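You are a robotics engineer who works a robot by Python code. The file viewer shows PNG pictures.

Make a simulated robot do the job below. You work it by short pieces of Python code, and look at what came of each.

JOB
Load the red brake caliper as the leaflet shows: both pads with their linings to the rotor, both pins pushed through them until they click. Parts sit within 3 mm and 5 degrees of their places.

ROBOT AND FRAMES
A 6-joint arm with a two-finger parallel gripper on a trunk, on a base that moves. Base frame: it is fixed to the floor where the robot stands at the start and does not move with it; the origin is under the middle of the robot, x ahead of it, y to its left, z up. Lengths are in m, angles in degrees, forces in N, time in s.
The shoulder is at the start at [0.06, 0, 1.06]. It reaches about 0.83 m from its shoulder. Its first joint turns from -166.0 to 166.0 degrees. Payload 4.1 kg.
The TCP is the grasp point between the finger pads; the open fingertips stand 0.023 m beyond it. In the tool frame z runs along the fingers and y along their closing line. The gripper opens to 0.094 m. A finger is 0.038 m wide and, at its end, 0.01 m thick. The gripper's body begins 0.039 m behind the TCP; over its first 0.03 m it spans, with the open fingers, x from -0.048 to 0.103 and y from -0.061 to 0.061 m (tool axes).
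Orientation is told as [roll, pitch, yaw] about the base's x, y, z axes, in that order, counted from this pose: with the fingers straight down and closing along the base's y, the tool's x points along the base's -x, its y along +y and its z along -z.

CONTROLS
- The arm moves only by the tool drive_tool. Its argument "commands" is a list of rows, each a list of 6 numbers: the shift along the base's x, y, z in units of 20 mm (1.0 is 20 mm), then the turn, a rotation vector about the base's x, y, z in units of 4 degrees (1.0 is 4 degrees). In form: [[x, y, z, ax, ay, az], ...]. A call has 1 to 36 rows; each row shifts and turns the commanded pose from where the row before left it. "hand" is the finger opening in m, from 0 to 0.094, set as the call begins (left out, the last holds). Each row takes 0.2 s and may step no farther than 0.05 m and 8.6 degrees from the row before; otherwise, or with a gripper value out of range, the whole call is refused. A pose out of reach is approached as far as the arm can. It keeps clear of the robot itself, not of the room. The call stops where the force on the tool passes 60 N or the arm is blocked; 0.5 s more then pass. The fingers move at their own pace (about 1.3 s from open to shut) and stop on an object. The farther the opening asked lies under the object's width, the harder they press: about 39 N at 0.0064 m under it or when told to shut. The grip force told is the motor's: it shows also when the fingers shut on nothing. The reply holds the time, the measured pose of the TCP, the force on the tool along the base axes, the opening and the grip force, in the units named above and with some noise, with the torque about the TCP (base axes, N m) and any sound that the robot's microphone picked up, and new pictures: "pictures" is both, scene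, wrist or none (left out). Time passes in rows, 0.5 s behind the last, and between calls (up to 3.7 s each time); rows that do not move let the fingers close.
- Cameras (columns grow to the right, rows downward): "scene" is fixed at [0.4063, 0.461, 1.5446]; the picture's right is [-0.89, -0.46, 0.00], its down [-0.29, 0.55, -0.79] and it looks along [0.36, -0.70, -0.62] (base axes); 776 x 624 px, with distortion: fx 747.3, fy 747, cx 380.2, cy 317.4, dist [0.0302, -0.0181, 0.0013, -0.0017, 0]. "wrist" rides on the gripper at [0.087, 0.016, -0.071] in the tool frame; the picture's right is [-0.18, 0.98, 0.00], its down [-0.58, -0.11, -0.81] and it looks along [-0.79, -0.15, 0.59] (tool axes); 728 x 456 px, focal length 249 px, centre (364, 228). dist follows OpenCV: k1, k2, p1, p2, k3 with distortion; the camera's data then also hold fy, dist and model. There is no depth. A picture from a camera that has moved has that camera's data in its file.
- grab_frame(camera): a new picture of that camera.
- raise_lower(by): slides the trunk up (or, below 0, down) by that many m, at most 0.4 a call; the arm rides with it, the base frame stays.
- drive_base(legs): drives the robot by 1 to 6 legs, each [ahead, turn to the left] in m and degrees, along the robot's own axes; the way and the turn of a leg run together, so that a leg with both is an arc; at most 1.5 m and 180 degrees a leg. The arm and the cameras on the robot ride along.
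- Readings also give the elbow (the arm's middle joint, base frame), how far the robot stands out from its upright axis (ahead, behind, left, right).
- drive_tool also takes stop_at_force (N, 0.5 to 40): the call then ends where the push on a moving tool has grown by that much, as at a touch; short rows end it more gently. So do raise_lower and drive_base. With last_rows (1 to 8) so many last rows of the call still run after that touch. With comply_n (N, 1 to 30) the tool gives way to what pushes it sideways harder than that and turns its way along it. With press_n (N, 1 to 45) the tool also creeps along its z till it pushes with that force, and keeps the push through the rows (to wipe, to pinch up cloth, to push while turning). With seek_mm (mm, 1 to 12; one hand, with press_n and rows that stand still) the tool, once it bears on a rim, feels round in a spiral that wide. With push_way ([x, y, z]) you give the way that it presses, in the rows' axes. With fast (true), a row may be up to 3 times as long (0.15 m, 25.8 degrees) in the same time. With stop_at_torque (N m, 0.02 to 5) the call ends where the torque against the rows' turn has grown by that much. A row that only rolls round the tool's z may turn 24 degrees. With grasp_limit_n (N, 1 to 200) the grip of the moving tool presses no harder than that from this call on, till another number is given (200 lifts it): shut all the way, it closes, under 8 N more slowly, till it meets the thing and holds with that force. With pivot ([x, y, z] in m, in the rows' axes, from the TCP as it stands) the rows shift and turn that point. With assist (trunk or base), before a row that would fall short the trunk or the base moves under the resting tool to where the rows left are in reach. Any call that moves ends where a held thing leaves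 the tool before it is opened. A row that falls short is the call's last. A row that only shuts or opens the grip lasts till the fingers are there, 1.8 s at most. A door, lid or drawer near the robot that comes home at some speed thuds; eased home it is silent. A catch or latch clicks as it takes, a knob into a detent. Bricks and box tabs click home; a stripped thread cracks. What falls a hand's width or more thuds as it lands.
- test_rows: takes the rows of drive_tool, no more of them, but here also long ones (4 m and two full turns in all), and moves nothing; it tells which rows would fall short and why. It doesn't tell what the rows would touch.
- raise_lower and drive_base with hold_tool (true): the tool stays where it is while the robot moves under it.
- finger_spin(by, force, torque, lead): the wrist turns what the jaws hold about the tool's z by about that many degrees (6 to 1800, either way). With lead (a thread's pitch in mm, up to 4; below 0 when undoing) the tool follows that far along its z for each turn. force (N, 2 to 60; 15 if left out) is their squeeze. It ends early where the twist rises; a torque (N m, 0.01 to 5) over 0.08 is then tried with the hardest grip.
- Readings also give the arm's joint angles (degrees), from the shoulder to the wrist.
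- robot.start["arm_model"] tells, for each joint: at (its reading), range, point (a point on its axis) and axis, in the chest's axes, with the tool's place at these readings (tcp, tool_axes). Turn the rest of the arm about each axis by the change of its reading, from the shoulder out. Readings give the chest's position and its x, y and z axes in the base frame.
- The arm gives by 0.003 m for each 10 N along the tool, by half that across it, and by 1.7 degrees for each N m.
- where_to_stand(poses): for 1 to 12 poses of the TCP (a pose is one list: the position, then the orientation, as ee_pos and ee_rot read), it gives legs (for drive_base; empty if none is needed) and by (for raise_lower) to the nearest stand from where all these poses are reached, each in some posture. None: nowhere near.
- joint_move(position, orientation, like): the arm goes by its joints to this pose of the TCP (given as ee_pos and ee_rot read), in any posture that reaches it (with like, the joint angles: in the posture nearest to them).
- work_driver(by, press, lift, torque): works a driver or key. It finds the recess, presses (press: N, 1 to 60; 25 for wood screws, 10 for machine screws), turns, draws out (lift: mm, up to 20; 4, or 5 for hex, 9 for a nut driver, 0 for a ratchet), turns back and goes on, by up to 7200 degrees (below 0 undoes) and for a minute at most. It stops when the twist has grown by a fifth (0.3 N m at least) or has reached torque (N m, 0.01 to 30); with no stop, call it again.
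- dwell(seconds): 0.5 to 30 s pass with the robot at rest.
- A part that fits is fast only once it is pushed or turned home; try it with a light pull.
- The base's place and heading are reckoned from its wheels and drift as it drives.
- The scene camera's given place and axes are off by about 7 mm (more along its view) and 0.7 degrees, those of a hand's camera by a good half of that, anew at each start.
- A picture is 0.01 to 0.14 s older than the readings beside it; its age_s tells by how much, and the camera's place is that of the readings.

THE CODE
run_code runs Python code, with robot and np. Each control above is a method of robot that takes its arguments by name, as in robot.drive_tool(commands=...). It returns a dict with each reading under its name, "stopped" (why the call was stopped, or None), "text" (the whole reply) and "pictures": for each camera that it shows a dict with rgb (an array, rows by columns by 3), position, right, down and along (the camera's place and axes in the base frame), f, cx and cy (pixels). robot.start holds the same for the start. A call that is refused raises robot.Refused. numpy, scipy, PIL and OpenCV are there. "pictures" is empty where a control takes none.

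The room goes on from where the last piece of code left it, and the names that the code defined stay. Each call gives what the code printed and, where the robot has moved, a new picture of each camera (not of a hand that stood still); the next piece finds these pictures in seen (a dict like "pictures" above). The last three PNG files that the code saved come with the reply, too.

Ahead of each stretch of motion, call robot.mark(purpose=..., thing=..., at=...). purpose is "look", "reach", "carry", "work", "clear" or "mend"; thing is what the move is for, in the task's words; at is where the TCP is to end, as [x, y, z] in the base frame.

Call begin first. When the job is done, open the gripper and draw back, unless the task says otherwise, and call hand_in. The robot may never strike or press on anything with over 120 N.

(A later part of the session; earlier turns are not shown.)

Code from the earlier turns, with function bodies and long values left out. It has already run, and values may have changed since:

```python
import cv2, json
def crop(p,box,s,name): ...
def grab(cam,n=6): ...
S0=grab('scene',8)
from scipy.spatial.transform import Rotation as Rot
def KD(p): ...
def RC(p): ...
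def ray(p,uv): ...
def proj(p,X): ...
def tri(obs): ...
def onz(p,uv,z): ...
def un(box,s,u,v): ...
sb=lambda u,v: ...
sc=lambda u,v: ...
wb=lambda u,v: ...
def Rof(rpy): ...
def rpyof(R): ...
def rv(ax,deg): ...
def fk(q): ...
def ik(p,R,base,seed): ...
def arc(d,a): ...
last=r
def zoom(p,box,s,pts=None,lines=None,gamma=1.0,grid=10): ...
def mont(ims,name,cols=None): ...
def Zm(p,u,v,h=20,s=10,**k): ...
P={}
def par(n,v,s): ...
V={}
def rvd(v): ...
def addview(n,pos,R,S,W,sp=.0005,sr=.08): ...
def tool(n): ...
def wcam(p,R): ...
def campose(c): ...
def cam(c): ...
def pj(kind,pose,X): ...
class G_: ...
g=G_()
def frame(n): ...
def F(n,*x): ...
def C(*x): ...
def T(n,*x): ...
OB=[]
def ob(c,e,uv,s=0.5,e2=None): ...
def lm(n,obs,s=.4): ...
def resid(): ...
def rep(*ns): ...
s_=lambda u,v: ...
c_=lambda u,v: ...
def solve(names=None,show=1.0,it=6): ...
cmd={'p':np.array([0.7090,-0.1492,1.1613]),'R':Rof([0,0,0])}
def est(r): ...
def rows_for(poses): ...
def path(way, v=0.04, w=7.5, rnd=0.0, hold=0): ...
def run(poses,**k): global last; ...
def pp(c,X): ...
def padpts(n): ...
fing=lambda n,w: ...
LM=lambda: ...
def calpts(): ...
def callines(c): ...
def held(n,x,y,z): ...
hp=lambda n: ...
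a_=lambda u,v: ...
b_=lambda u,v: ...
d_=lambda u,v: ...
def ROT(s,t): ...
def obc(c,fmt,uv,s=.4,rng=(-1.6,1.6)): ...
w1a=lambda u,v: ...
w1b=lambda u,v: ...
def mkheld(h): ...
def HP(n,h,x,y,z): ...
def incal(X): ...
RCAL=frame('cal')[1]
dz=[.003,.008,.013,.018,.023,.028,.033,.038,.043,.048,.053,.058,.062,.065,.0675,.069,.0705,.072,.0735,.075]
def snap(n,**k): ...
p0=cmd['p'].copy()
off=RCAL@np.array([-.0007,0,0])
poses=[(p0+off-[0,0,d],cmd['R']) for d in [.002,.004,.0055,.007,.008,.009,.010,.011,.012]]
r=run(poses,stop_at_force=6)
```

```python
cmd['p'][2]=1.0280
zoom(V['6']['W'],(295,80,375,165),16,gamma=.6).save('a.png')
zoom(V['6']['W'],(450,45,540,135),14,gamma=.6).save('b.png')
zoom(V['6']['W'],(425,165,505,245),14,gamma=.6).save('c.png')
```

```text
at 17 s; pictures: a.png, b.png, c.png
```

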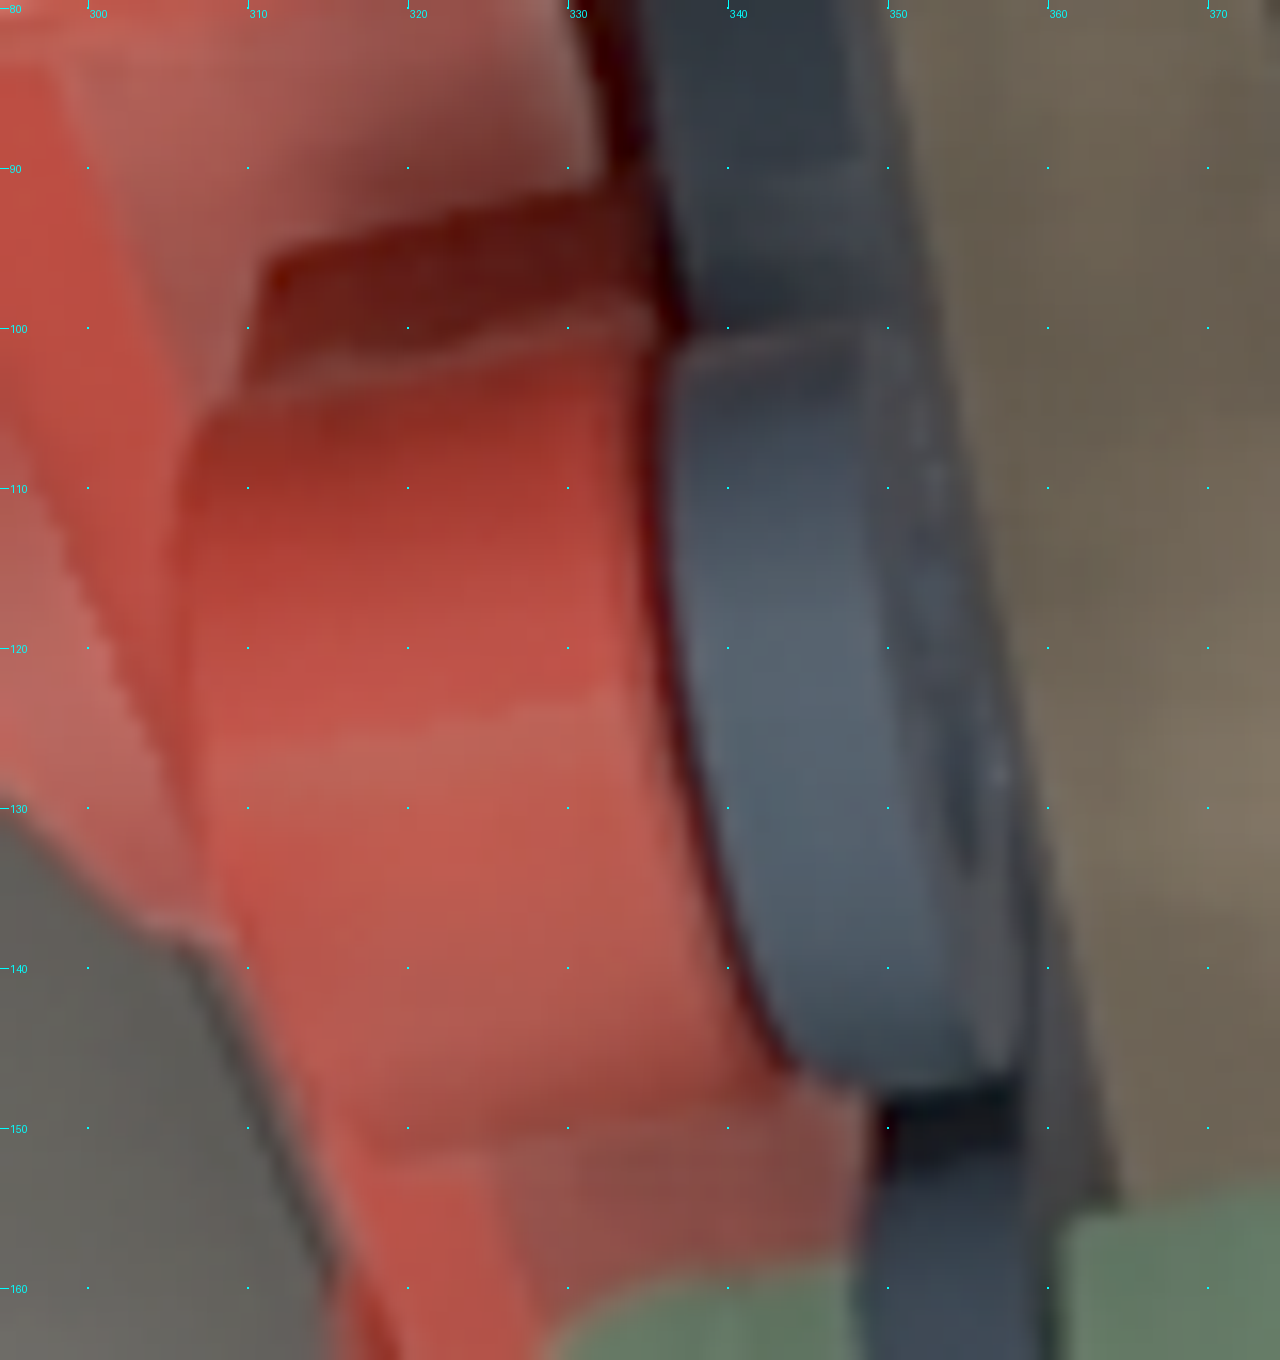

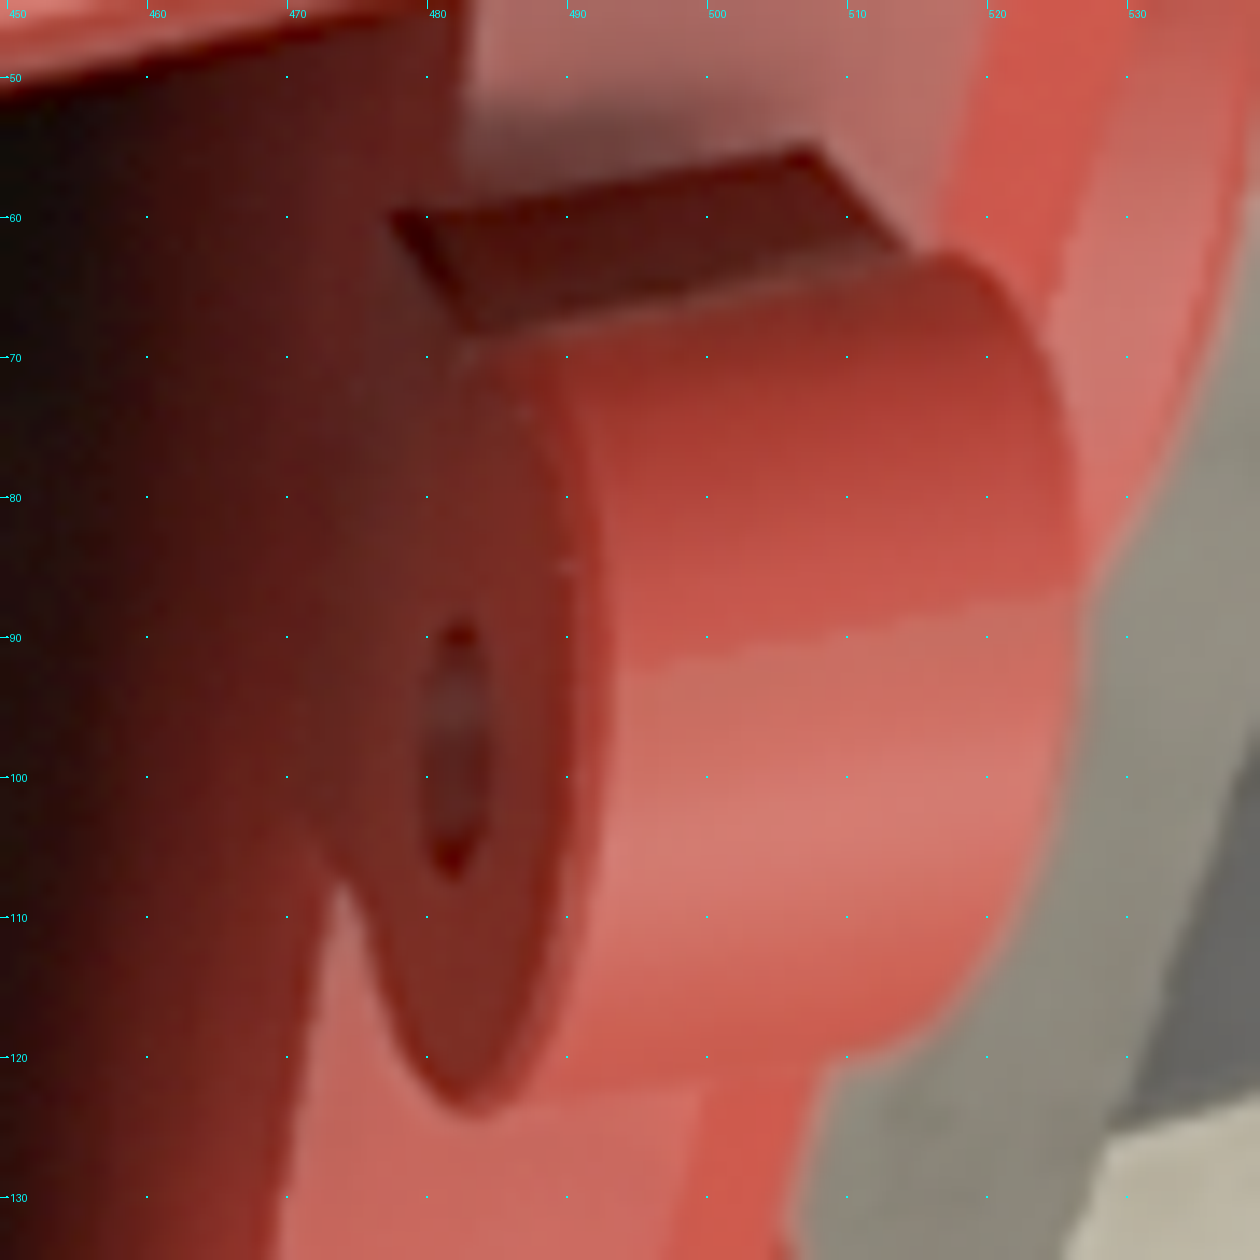

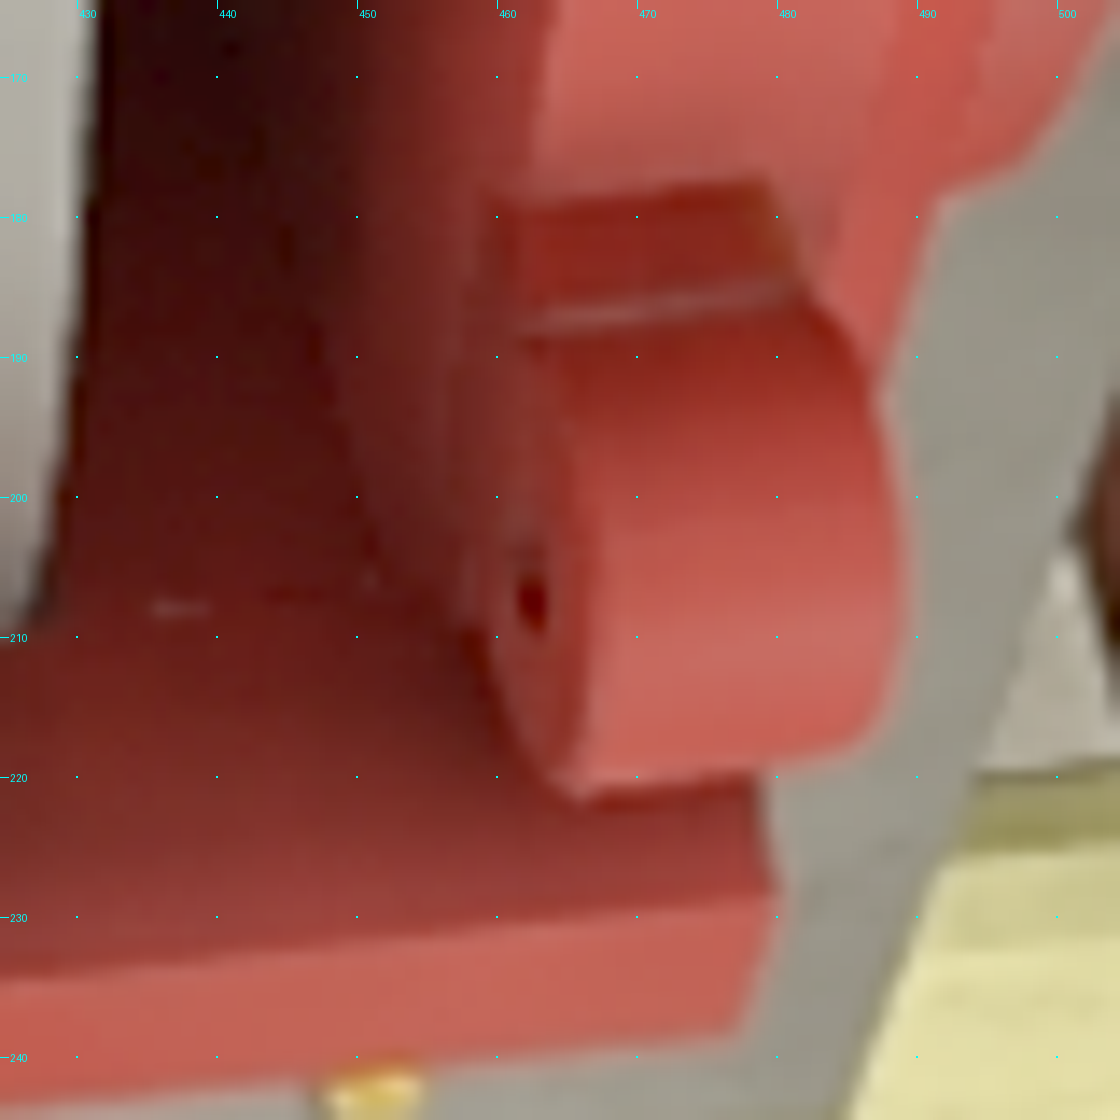

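```python
tgt=cmd['p']+RCAL@np.array([-.0003,-.00065,-.0002])
robot.mark(purpose="carry",thing="first brake pad",at=tgt.tolist())
r=run([(tgt,cmd['R'])]);snap('7');print(incal(r['pfk']))
zoom(V['7']['W'],(295,80,375,165),16,gamma=.6).save('a.png')
```

```text
time: 17.1
ee_pos: [0.7387, -0.3963, 1.0271]
ee_rot: [0.2, 0.1, 79.9]
force: [-0.9, 0.4, -2.2]
ft_torque: [-0.03, 0.06, -0.05]
width: 0.0045
gripper_force: 39.6
joint angles: [41.9, 47.5, 0.0, 55.3, -0.2, 77.3, -121.8]
joints allow a turn about the tool's z of: [290.0, -50.0]
trunk travel left (down, up): [-0.49, 0.1]
chest position: [0.2401, -0.0003, 1.0593]
cmd [ 0.7391 -0.3958  1.0278] | d_ee [-0.3683 -0.4702 -0.7   ] d_fk [ 0.4  0.6 -0.5] d_cam [-0.2 -0.3 -1.1] dR [-0.06  0.23 -0.06]
[25.9  0.2 27.2]
at 17 s; pictures: scene, wrist, a.png
```

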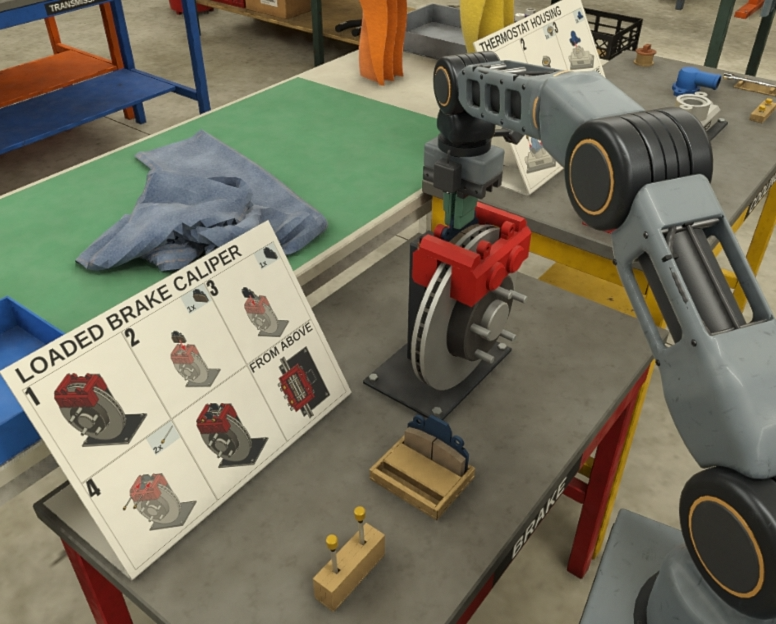

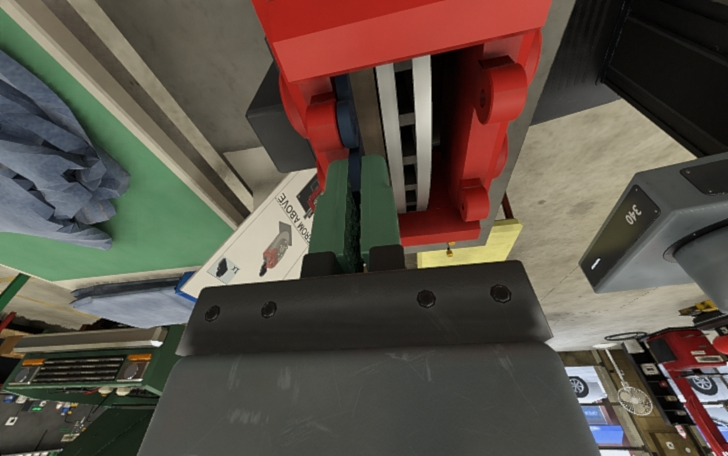

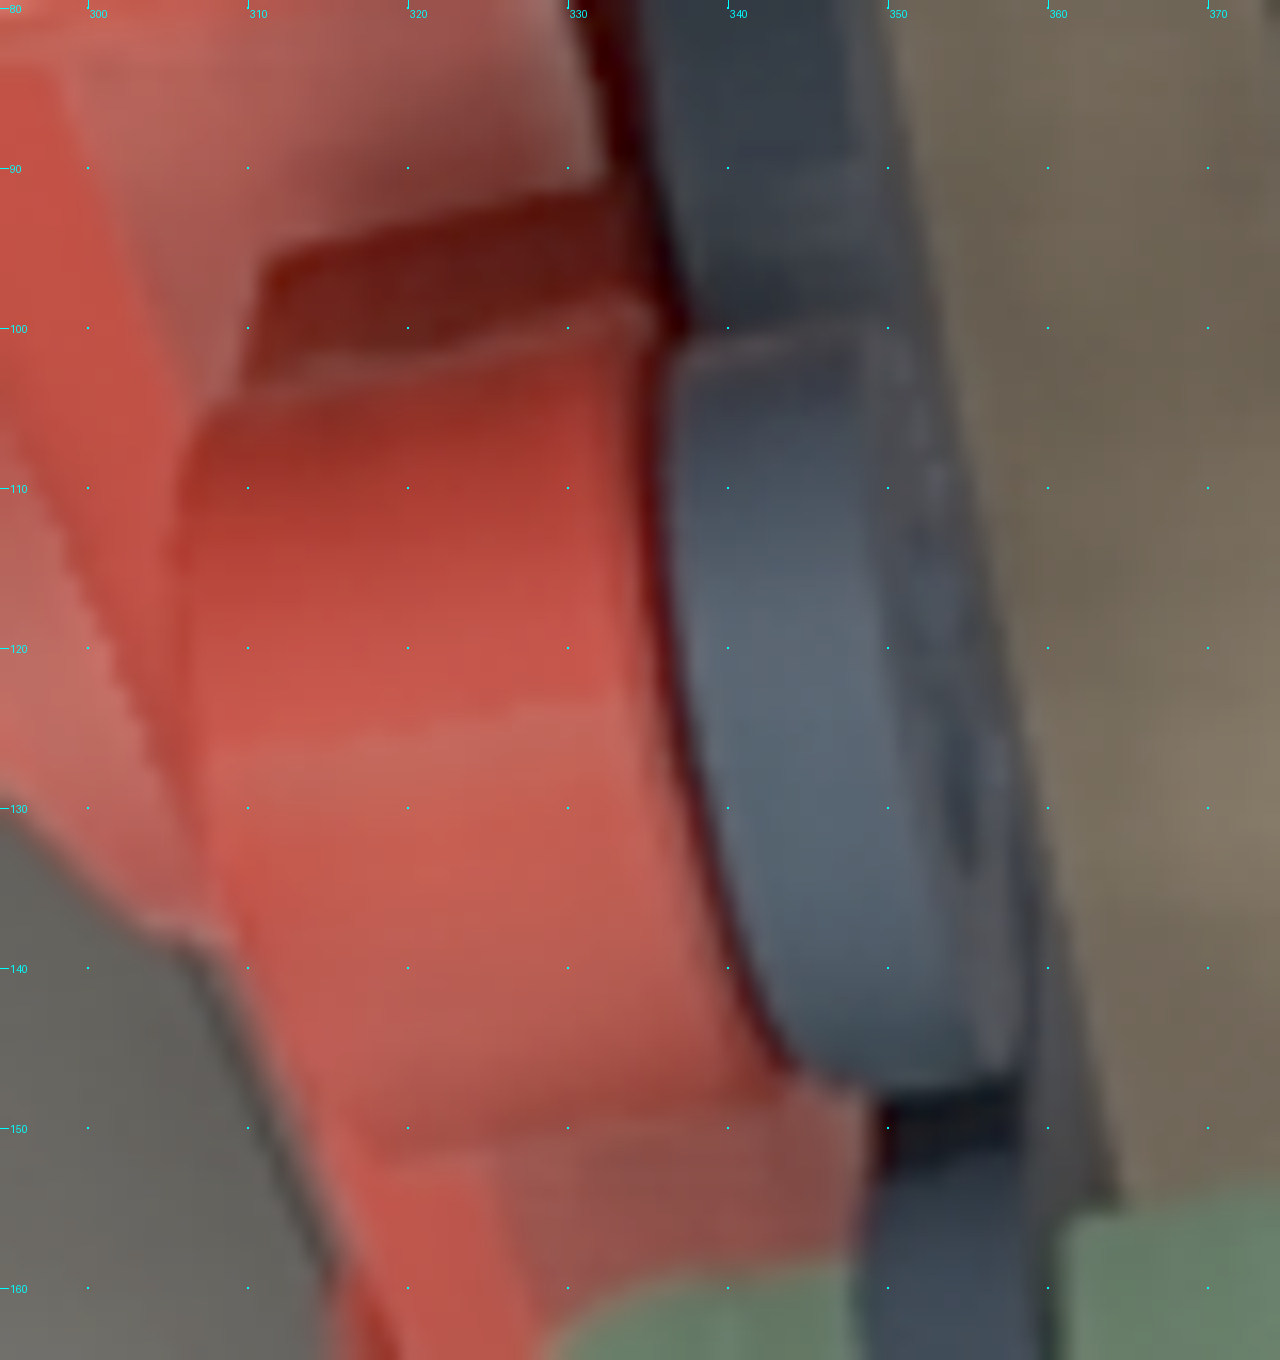

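```python
Wn=grab('wrist',4)
def shift(A,B,box):
    a=cv2.cvtColor(A['rgb'],cv2.COLOR_RGB2GRAY).astype(np.float32)[box[1]:box[3],box[0]:box[2]];b=cv2.cvtColor(B['rgb'],cv2.COLOR_RGB2GRAY).astype(np.float32)[box[1]:box[3],box[0]:box[2]]
    M=np.eye(2,3,dtype=np.float32);return cv2.findTransformECC(a,b,M,cv2.MOTION_TRANSLATION)[1][:,2]
print(shift(V['6']['W'],Wn,(450,45,540,135)),shift(V['6']['W'],seen['wrist'],(450,45,540,135)),shift(V['6']['W'],V['7']['W'],(450,45,540,135)))
```

```text
[-0.0158  0.0075] [-0.0168  0.0142] [-0.0129  0.0117]
at 17 s; pictures: none, as the robot has not moved
```

```python
r=robot.dwell(seconds=0.5);print(r['text'])
Wn=grab('wrist',4);print(shift(V['6']['W'],Wn,(450,45,540,135)),shift(V['6']['W'],Wn,(285,60,330,150)))
```

```text
time: 17.6
ee_pos: [0.7387, -0.3963, 1.0271]
ee_rot: [0.2, 0.1, 79.9]
force: [-1.4, 0.6, -2.3]
mean force: [-1.01, -0.18, -2.35]
ft_torque: [0.0, 0.07, -0.03]
width: 0.0045
gripper_force: 38.7
joint angles: [41.9, 47.5, 0.0, 55.2, -0.2, 77.3, -121.8]
elbow: [0.4898, -0.1711, 1.245]
trunk travel left (down, up): [-0.49, 0.1]
robot x, y, heading: [0.2386, -0.0009, 0.2]
stands out: [0.553, 0.255, 0.268, 0.508]
chest position: [0.2401, -0.0003, 1.0594]
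chest axes: [[1.0, -0.0006, -0.0001], [0.0006, 1.0, 0.0001], [0.0001, -0.0001, 1.0]]
[-0.0484 -0.0178] [-0.0209  0.0747]
at 18 s; pictures: scene, wrist
```

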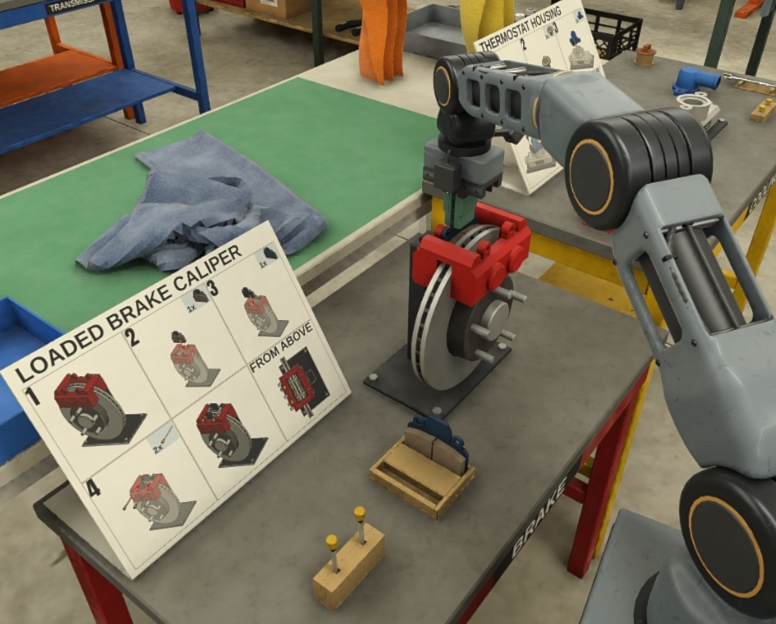

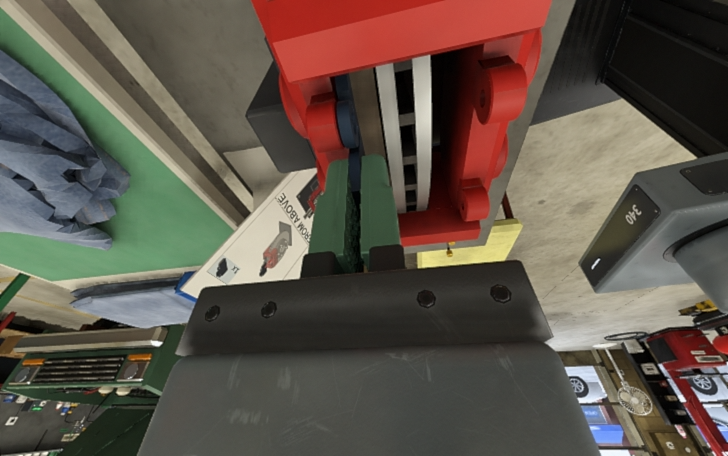

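```python
tgt=cmd['p']+RCAL@np.array([-.0002,-.0006,.0002])
r=run([(tgt,cmd['R'])]*2);snap('7');print(incal(r['pfk']))
print(shift(V['6']['W'],V['7']['W'],(450,45,540,135)),shift(V['6']['W'],V['7']['W'],(285,60,330,150)))
```

```text
time: 18.1
ee_pos: [0.7387, -0.3964, 1.0272]
ee_rot: [0.2, 0.1, 79.9]
force: [-2.2, 0.1, -2.7]
ft_torque: [-0.03, 0.02, -0.05]
width: 0.0045
gripper_force: 39.0
joint angles: [41.9, 47.5, 0.0, 55.2, -0.2, 77.3, -121.8]
joints allow a turn about the tool's z of: [290.0, -50.0]
trunk travel left (down, up): [-0.49, 0.1]
chest position: [0.2401, -0.0003, 1.0594]
cmd [ 0.7388 -0.3964  1.028 ] | d_ee [-0.0676 -0.0138 -0.8   ] d_fk [ 1.   0.9 -0.1] d_cam [ 0.1  0.2 -1.2] dR [-0.07  0.2  -0.06]
[26.2  0.  27.8]
[-0.0832 -0.0346] [-0.0038  0.0842]
at 18 s; pictures: scene, wrist
```

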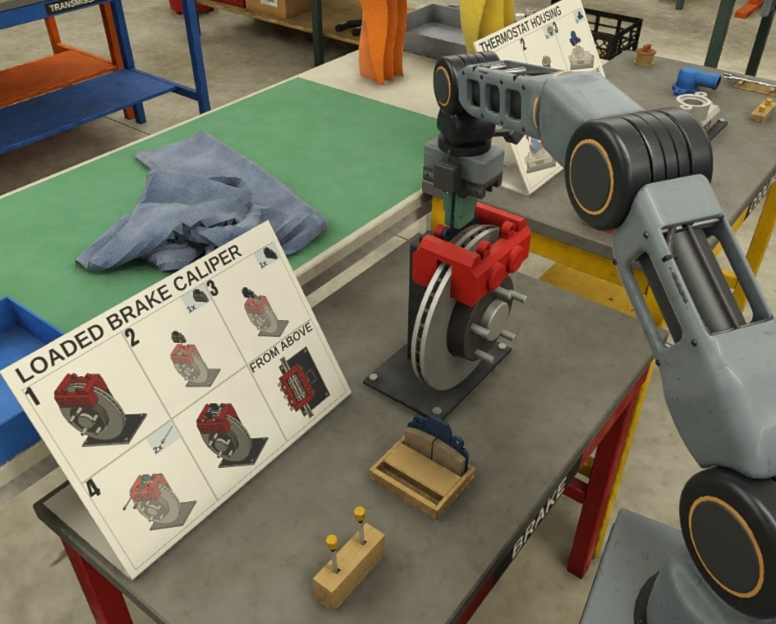

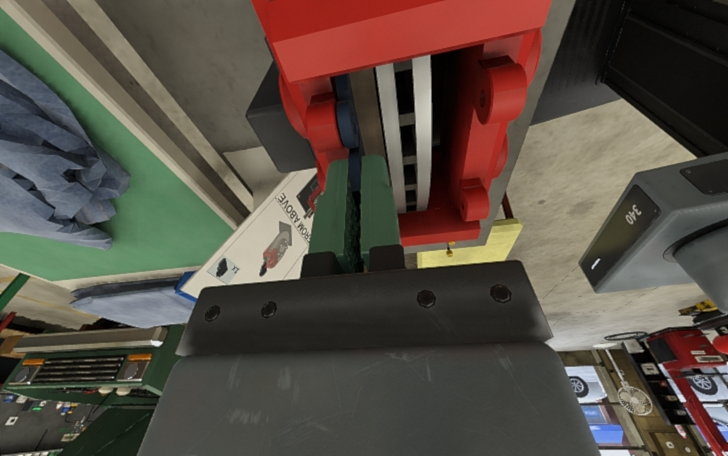

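```python
print('padB shift',shift(S0,V['7']['S'],(425,405,470,440)))
robot.mark(purpose="clear",thing="first brake pad",at=(cmd['p']+[0,0,.04]).tolist())
run([(cmd['p'],cmd['R'])],hand=0.026)
tgt=F('padB',0,-0.0025,0.0255);RB=Rof([0,0,-10.0]);p0=cmd['p'].copy()
poses=path([(p0+[0,0,.045],cmd['R']),([0.70,-0.30,1.085],Rof([0,0,45])),([0.668,-0.20,1.03],Rof([0,0,5])),(tgt+[-.003,.002,0.13],RB),(tgt+[0,0,.05],RB),(tgt,RB)],v=0.035,rnd=0.5,hold=1)
print(len(poses),robot.test_rows(commands=rows_for(poses))['text'])
robot.mark(purpose="reach",thing="second brake pad",at=tgt.tolist())
run(poses);snap('8')
zoom(V['8']['W'],(260,30,460,270),5,pp('W8',padpts('padB')+fing('8',.026)),gamma=.6).save('a.png')
```

```text
padB shift [0.1489 0.0002]
time: 19.1
ee_pos: [0.7388, -0.3964, 1.0272]
ee_rot: [0.2, 0.1, 79.9]
force: [-0.8, -0.9, -0.5]
mean force: [-0.45, 0.15, -0.9]
ft_torque: [0.02, 0.01, -0.01]
width: 0.0264
gripper_force: 0.1
joint angles: [41.9, 47.6, 0.0, 55.2, -0.2, 77.3, -121.8]
joints allow a turn about the tool's z of: [290.0, -50.0]
trunk travel left (down, up): [-0.49, 0.1]
chest position: [0.2401, -0.0002, 1.0594]
cmd [ 0.7388 -0.3964  1.028 ] | d_ee [ 0.0324 -0.0138 -0.8   ] d_fk [ 0.9  1.  -1.1] d_cam [ 0.2  0.2 -1.2] dR [-0.05  0.22 -0.06]
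21 every row is in reach
time: 23.5
ee_pos: [0.6758, -0.2079, 0.8126]
ee_rot: [0.2, 0.2, -9.7]
force: [0.2, -0.1, -0.5]
ft_torque: [0.02, -0.02, 0.01]
width: 0.0264
gripper_force: 0.1
joint angles: [29.0, 42.2, 0.0, 109.0, 0.2, 28.9, -19.4]
joints allow a turn about the tool's z of: [190.0, -150.0]
trunk travel left (down, up): [-0.49, 0.1]
chest position: [0.2401, -0.0002, 1.0594]
cmd [ 0.675  -0.2069  0.813 ] | d_ee [ 0.7515 -0.9535 -0.3903] d_fk [ 1.5 -1.8 -1.3] d_cam [ 1.3 -2.  -3.6] dR [0.16 0.1  0.25]
at 24 s; pictures: scene, wrist, a.png
```

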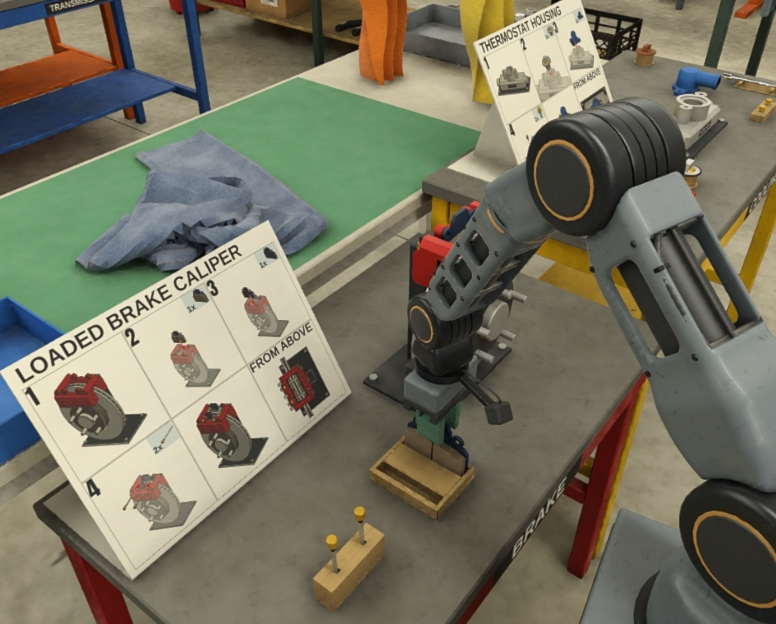

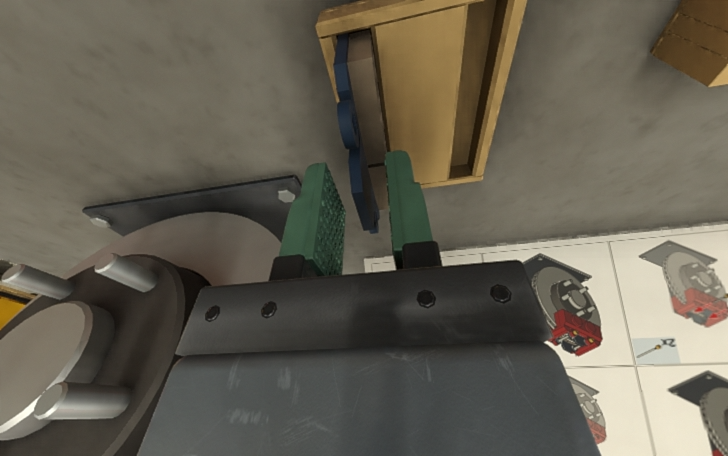

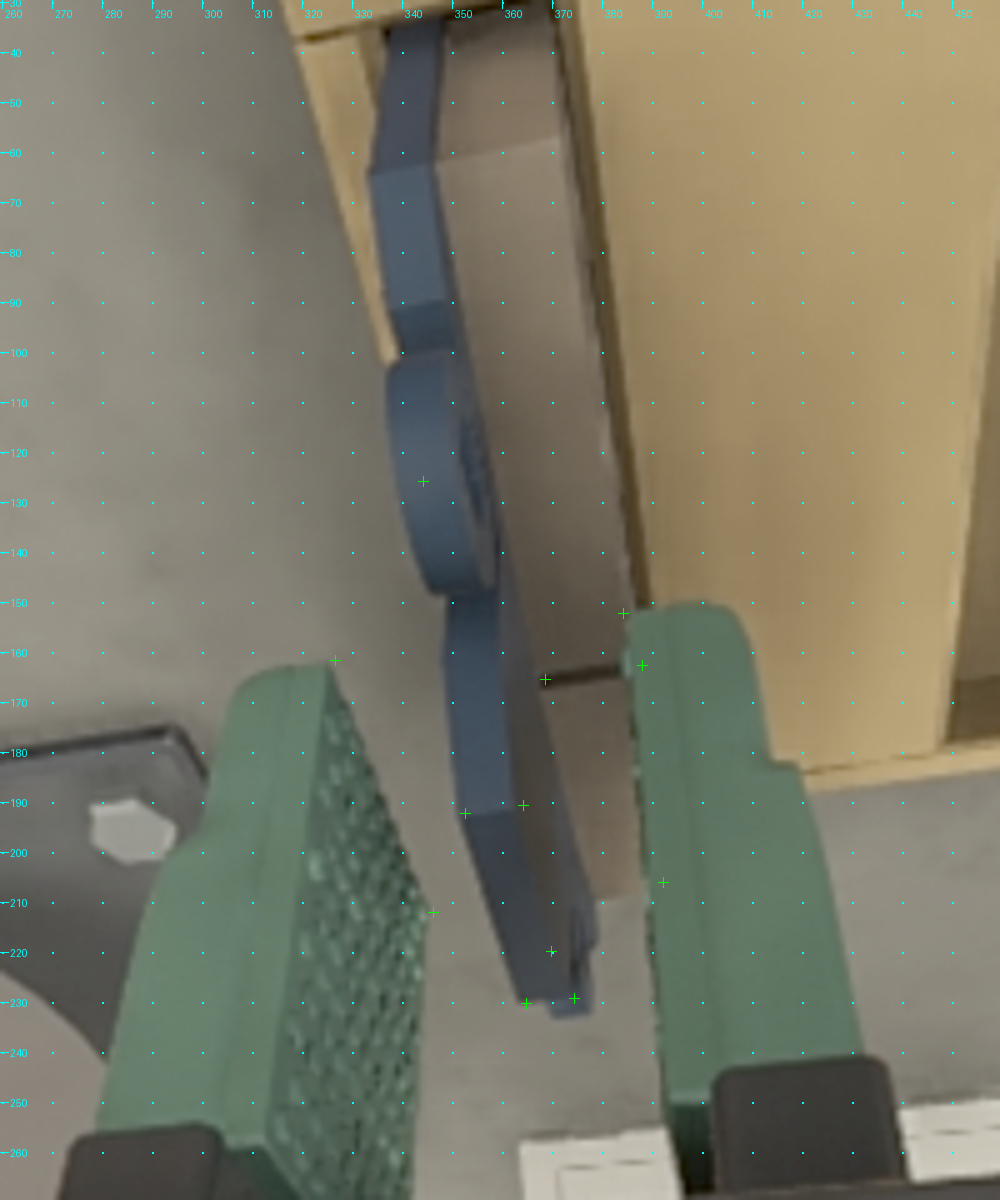

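```python
run([(cmd['p'],cmd['R'])],hand=0.0)
if 0.003<last['width']<0.006:
    cmd['p']=cmd['p']+[.0012,-.0008,-.001]
    p0=cmd['p'].copy();tgt=C(-0.0250,0,0.100);RN=Rof([0,0,-100])
    poses=path([(p0+[0,0,0.06],cmd['R']),(p0+[-.004,.004,0.14],cmd['R']),([0.675,-0.205,1.05],Rof([0,0,-40])),([0.69,-0.26,1.122],Rof([0,0,-72])),(C(-0.025,0.03,0.122),RN),(tgt,RN)],rnd=0.6,hold=2)
    print(len(poses),robot.test_rows(commands=rows_for(poses))['text'])
    robot.mark(purpose="carry",thing="second brake pad",at=tgt.tolist())
    run(poses);snap('9')
    zoom(V['9']['W'],(285,0,500,200),7,pp('W9',calpts()),callines('W9'),gamma=.7).save('a.png')
    zoom(V['9']['S'],(410,150,530,280),11,pp('S',calpts()+hp('9')),gamma=.7).save('b.png')
```

```text
time: 24.5
ee_pos: [0.6758, -0.2078, 0.8127]
ee_rot: [0.1, 0.1, -9.8]
force: [-0.9, -1.0, 0.5]
mean force: [0.12, 0.12, -0.18]
ft_torque: [-0.03, 0.0, -0.07]
width: 0.0049
gripper_force: 38.6
joint angles: [28.9, 42.2, 0.0, 109.1, 0.2, 28.9, -19.3]
joints allow a turn about the tool's z of: [190.0, -150.0]
trunk travel left (down, up): [-0.49, 0.1]
chest position: [0.2401, -0.0001, 1.0594]
cmd [ 0.675  -0.2069  0.813 ] | d_ee [ 0.7515 -0.8535 -0.2903] d_fk [ 1.2 -0.7 -1.6] d_cam [ 1.3 -1.9 -3.5] dR [0.13 0.1  0.2 ]
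21 every row is in reach
time: 28.8
ee_pos: [0.6873, -0.3871, 1.1004]
ee_rot: [-0.1, -0.2, -100.0]
force: [-0.5, -1.0, -2.8]
mean force: [-0.1, -0.65, -3.51]
ft_torque: [0.0, 0.05, -0.01]
width: 0.0048
gripper_force: 38.6
joint angles: [44.9, 35.0, 0.0, 64.0, -0.2, 81.0, 55.0]
joints allow a turn about the tool's z of: [110.0, -220.0]
trunk travel left (down, up): [-0.49, 0.1]
chest position: [0.2402, -0.0001, 1.0594]
cmd [ 0.6893 -0.3866  1.1002] | d_ee [-2.004  -0.4707  0.2193] d_fk [-2.3 -0.3  0.3] d_cam [-2.1 -0.7  0.3] dR [-0.18  0.13  0.06]
at 29 s; pictures: scene, wrist, a.png, b.png
```

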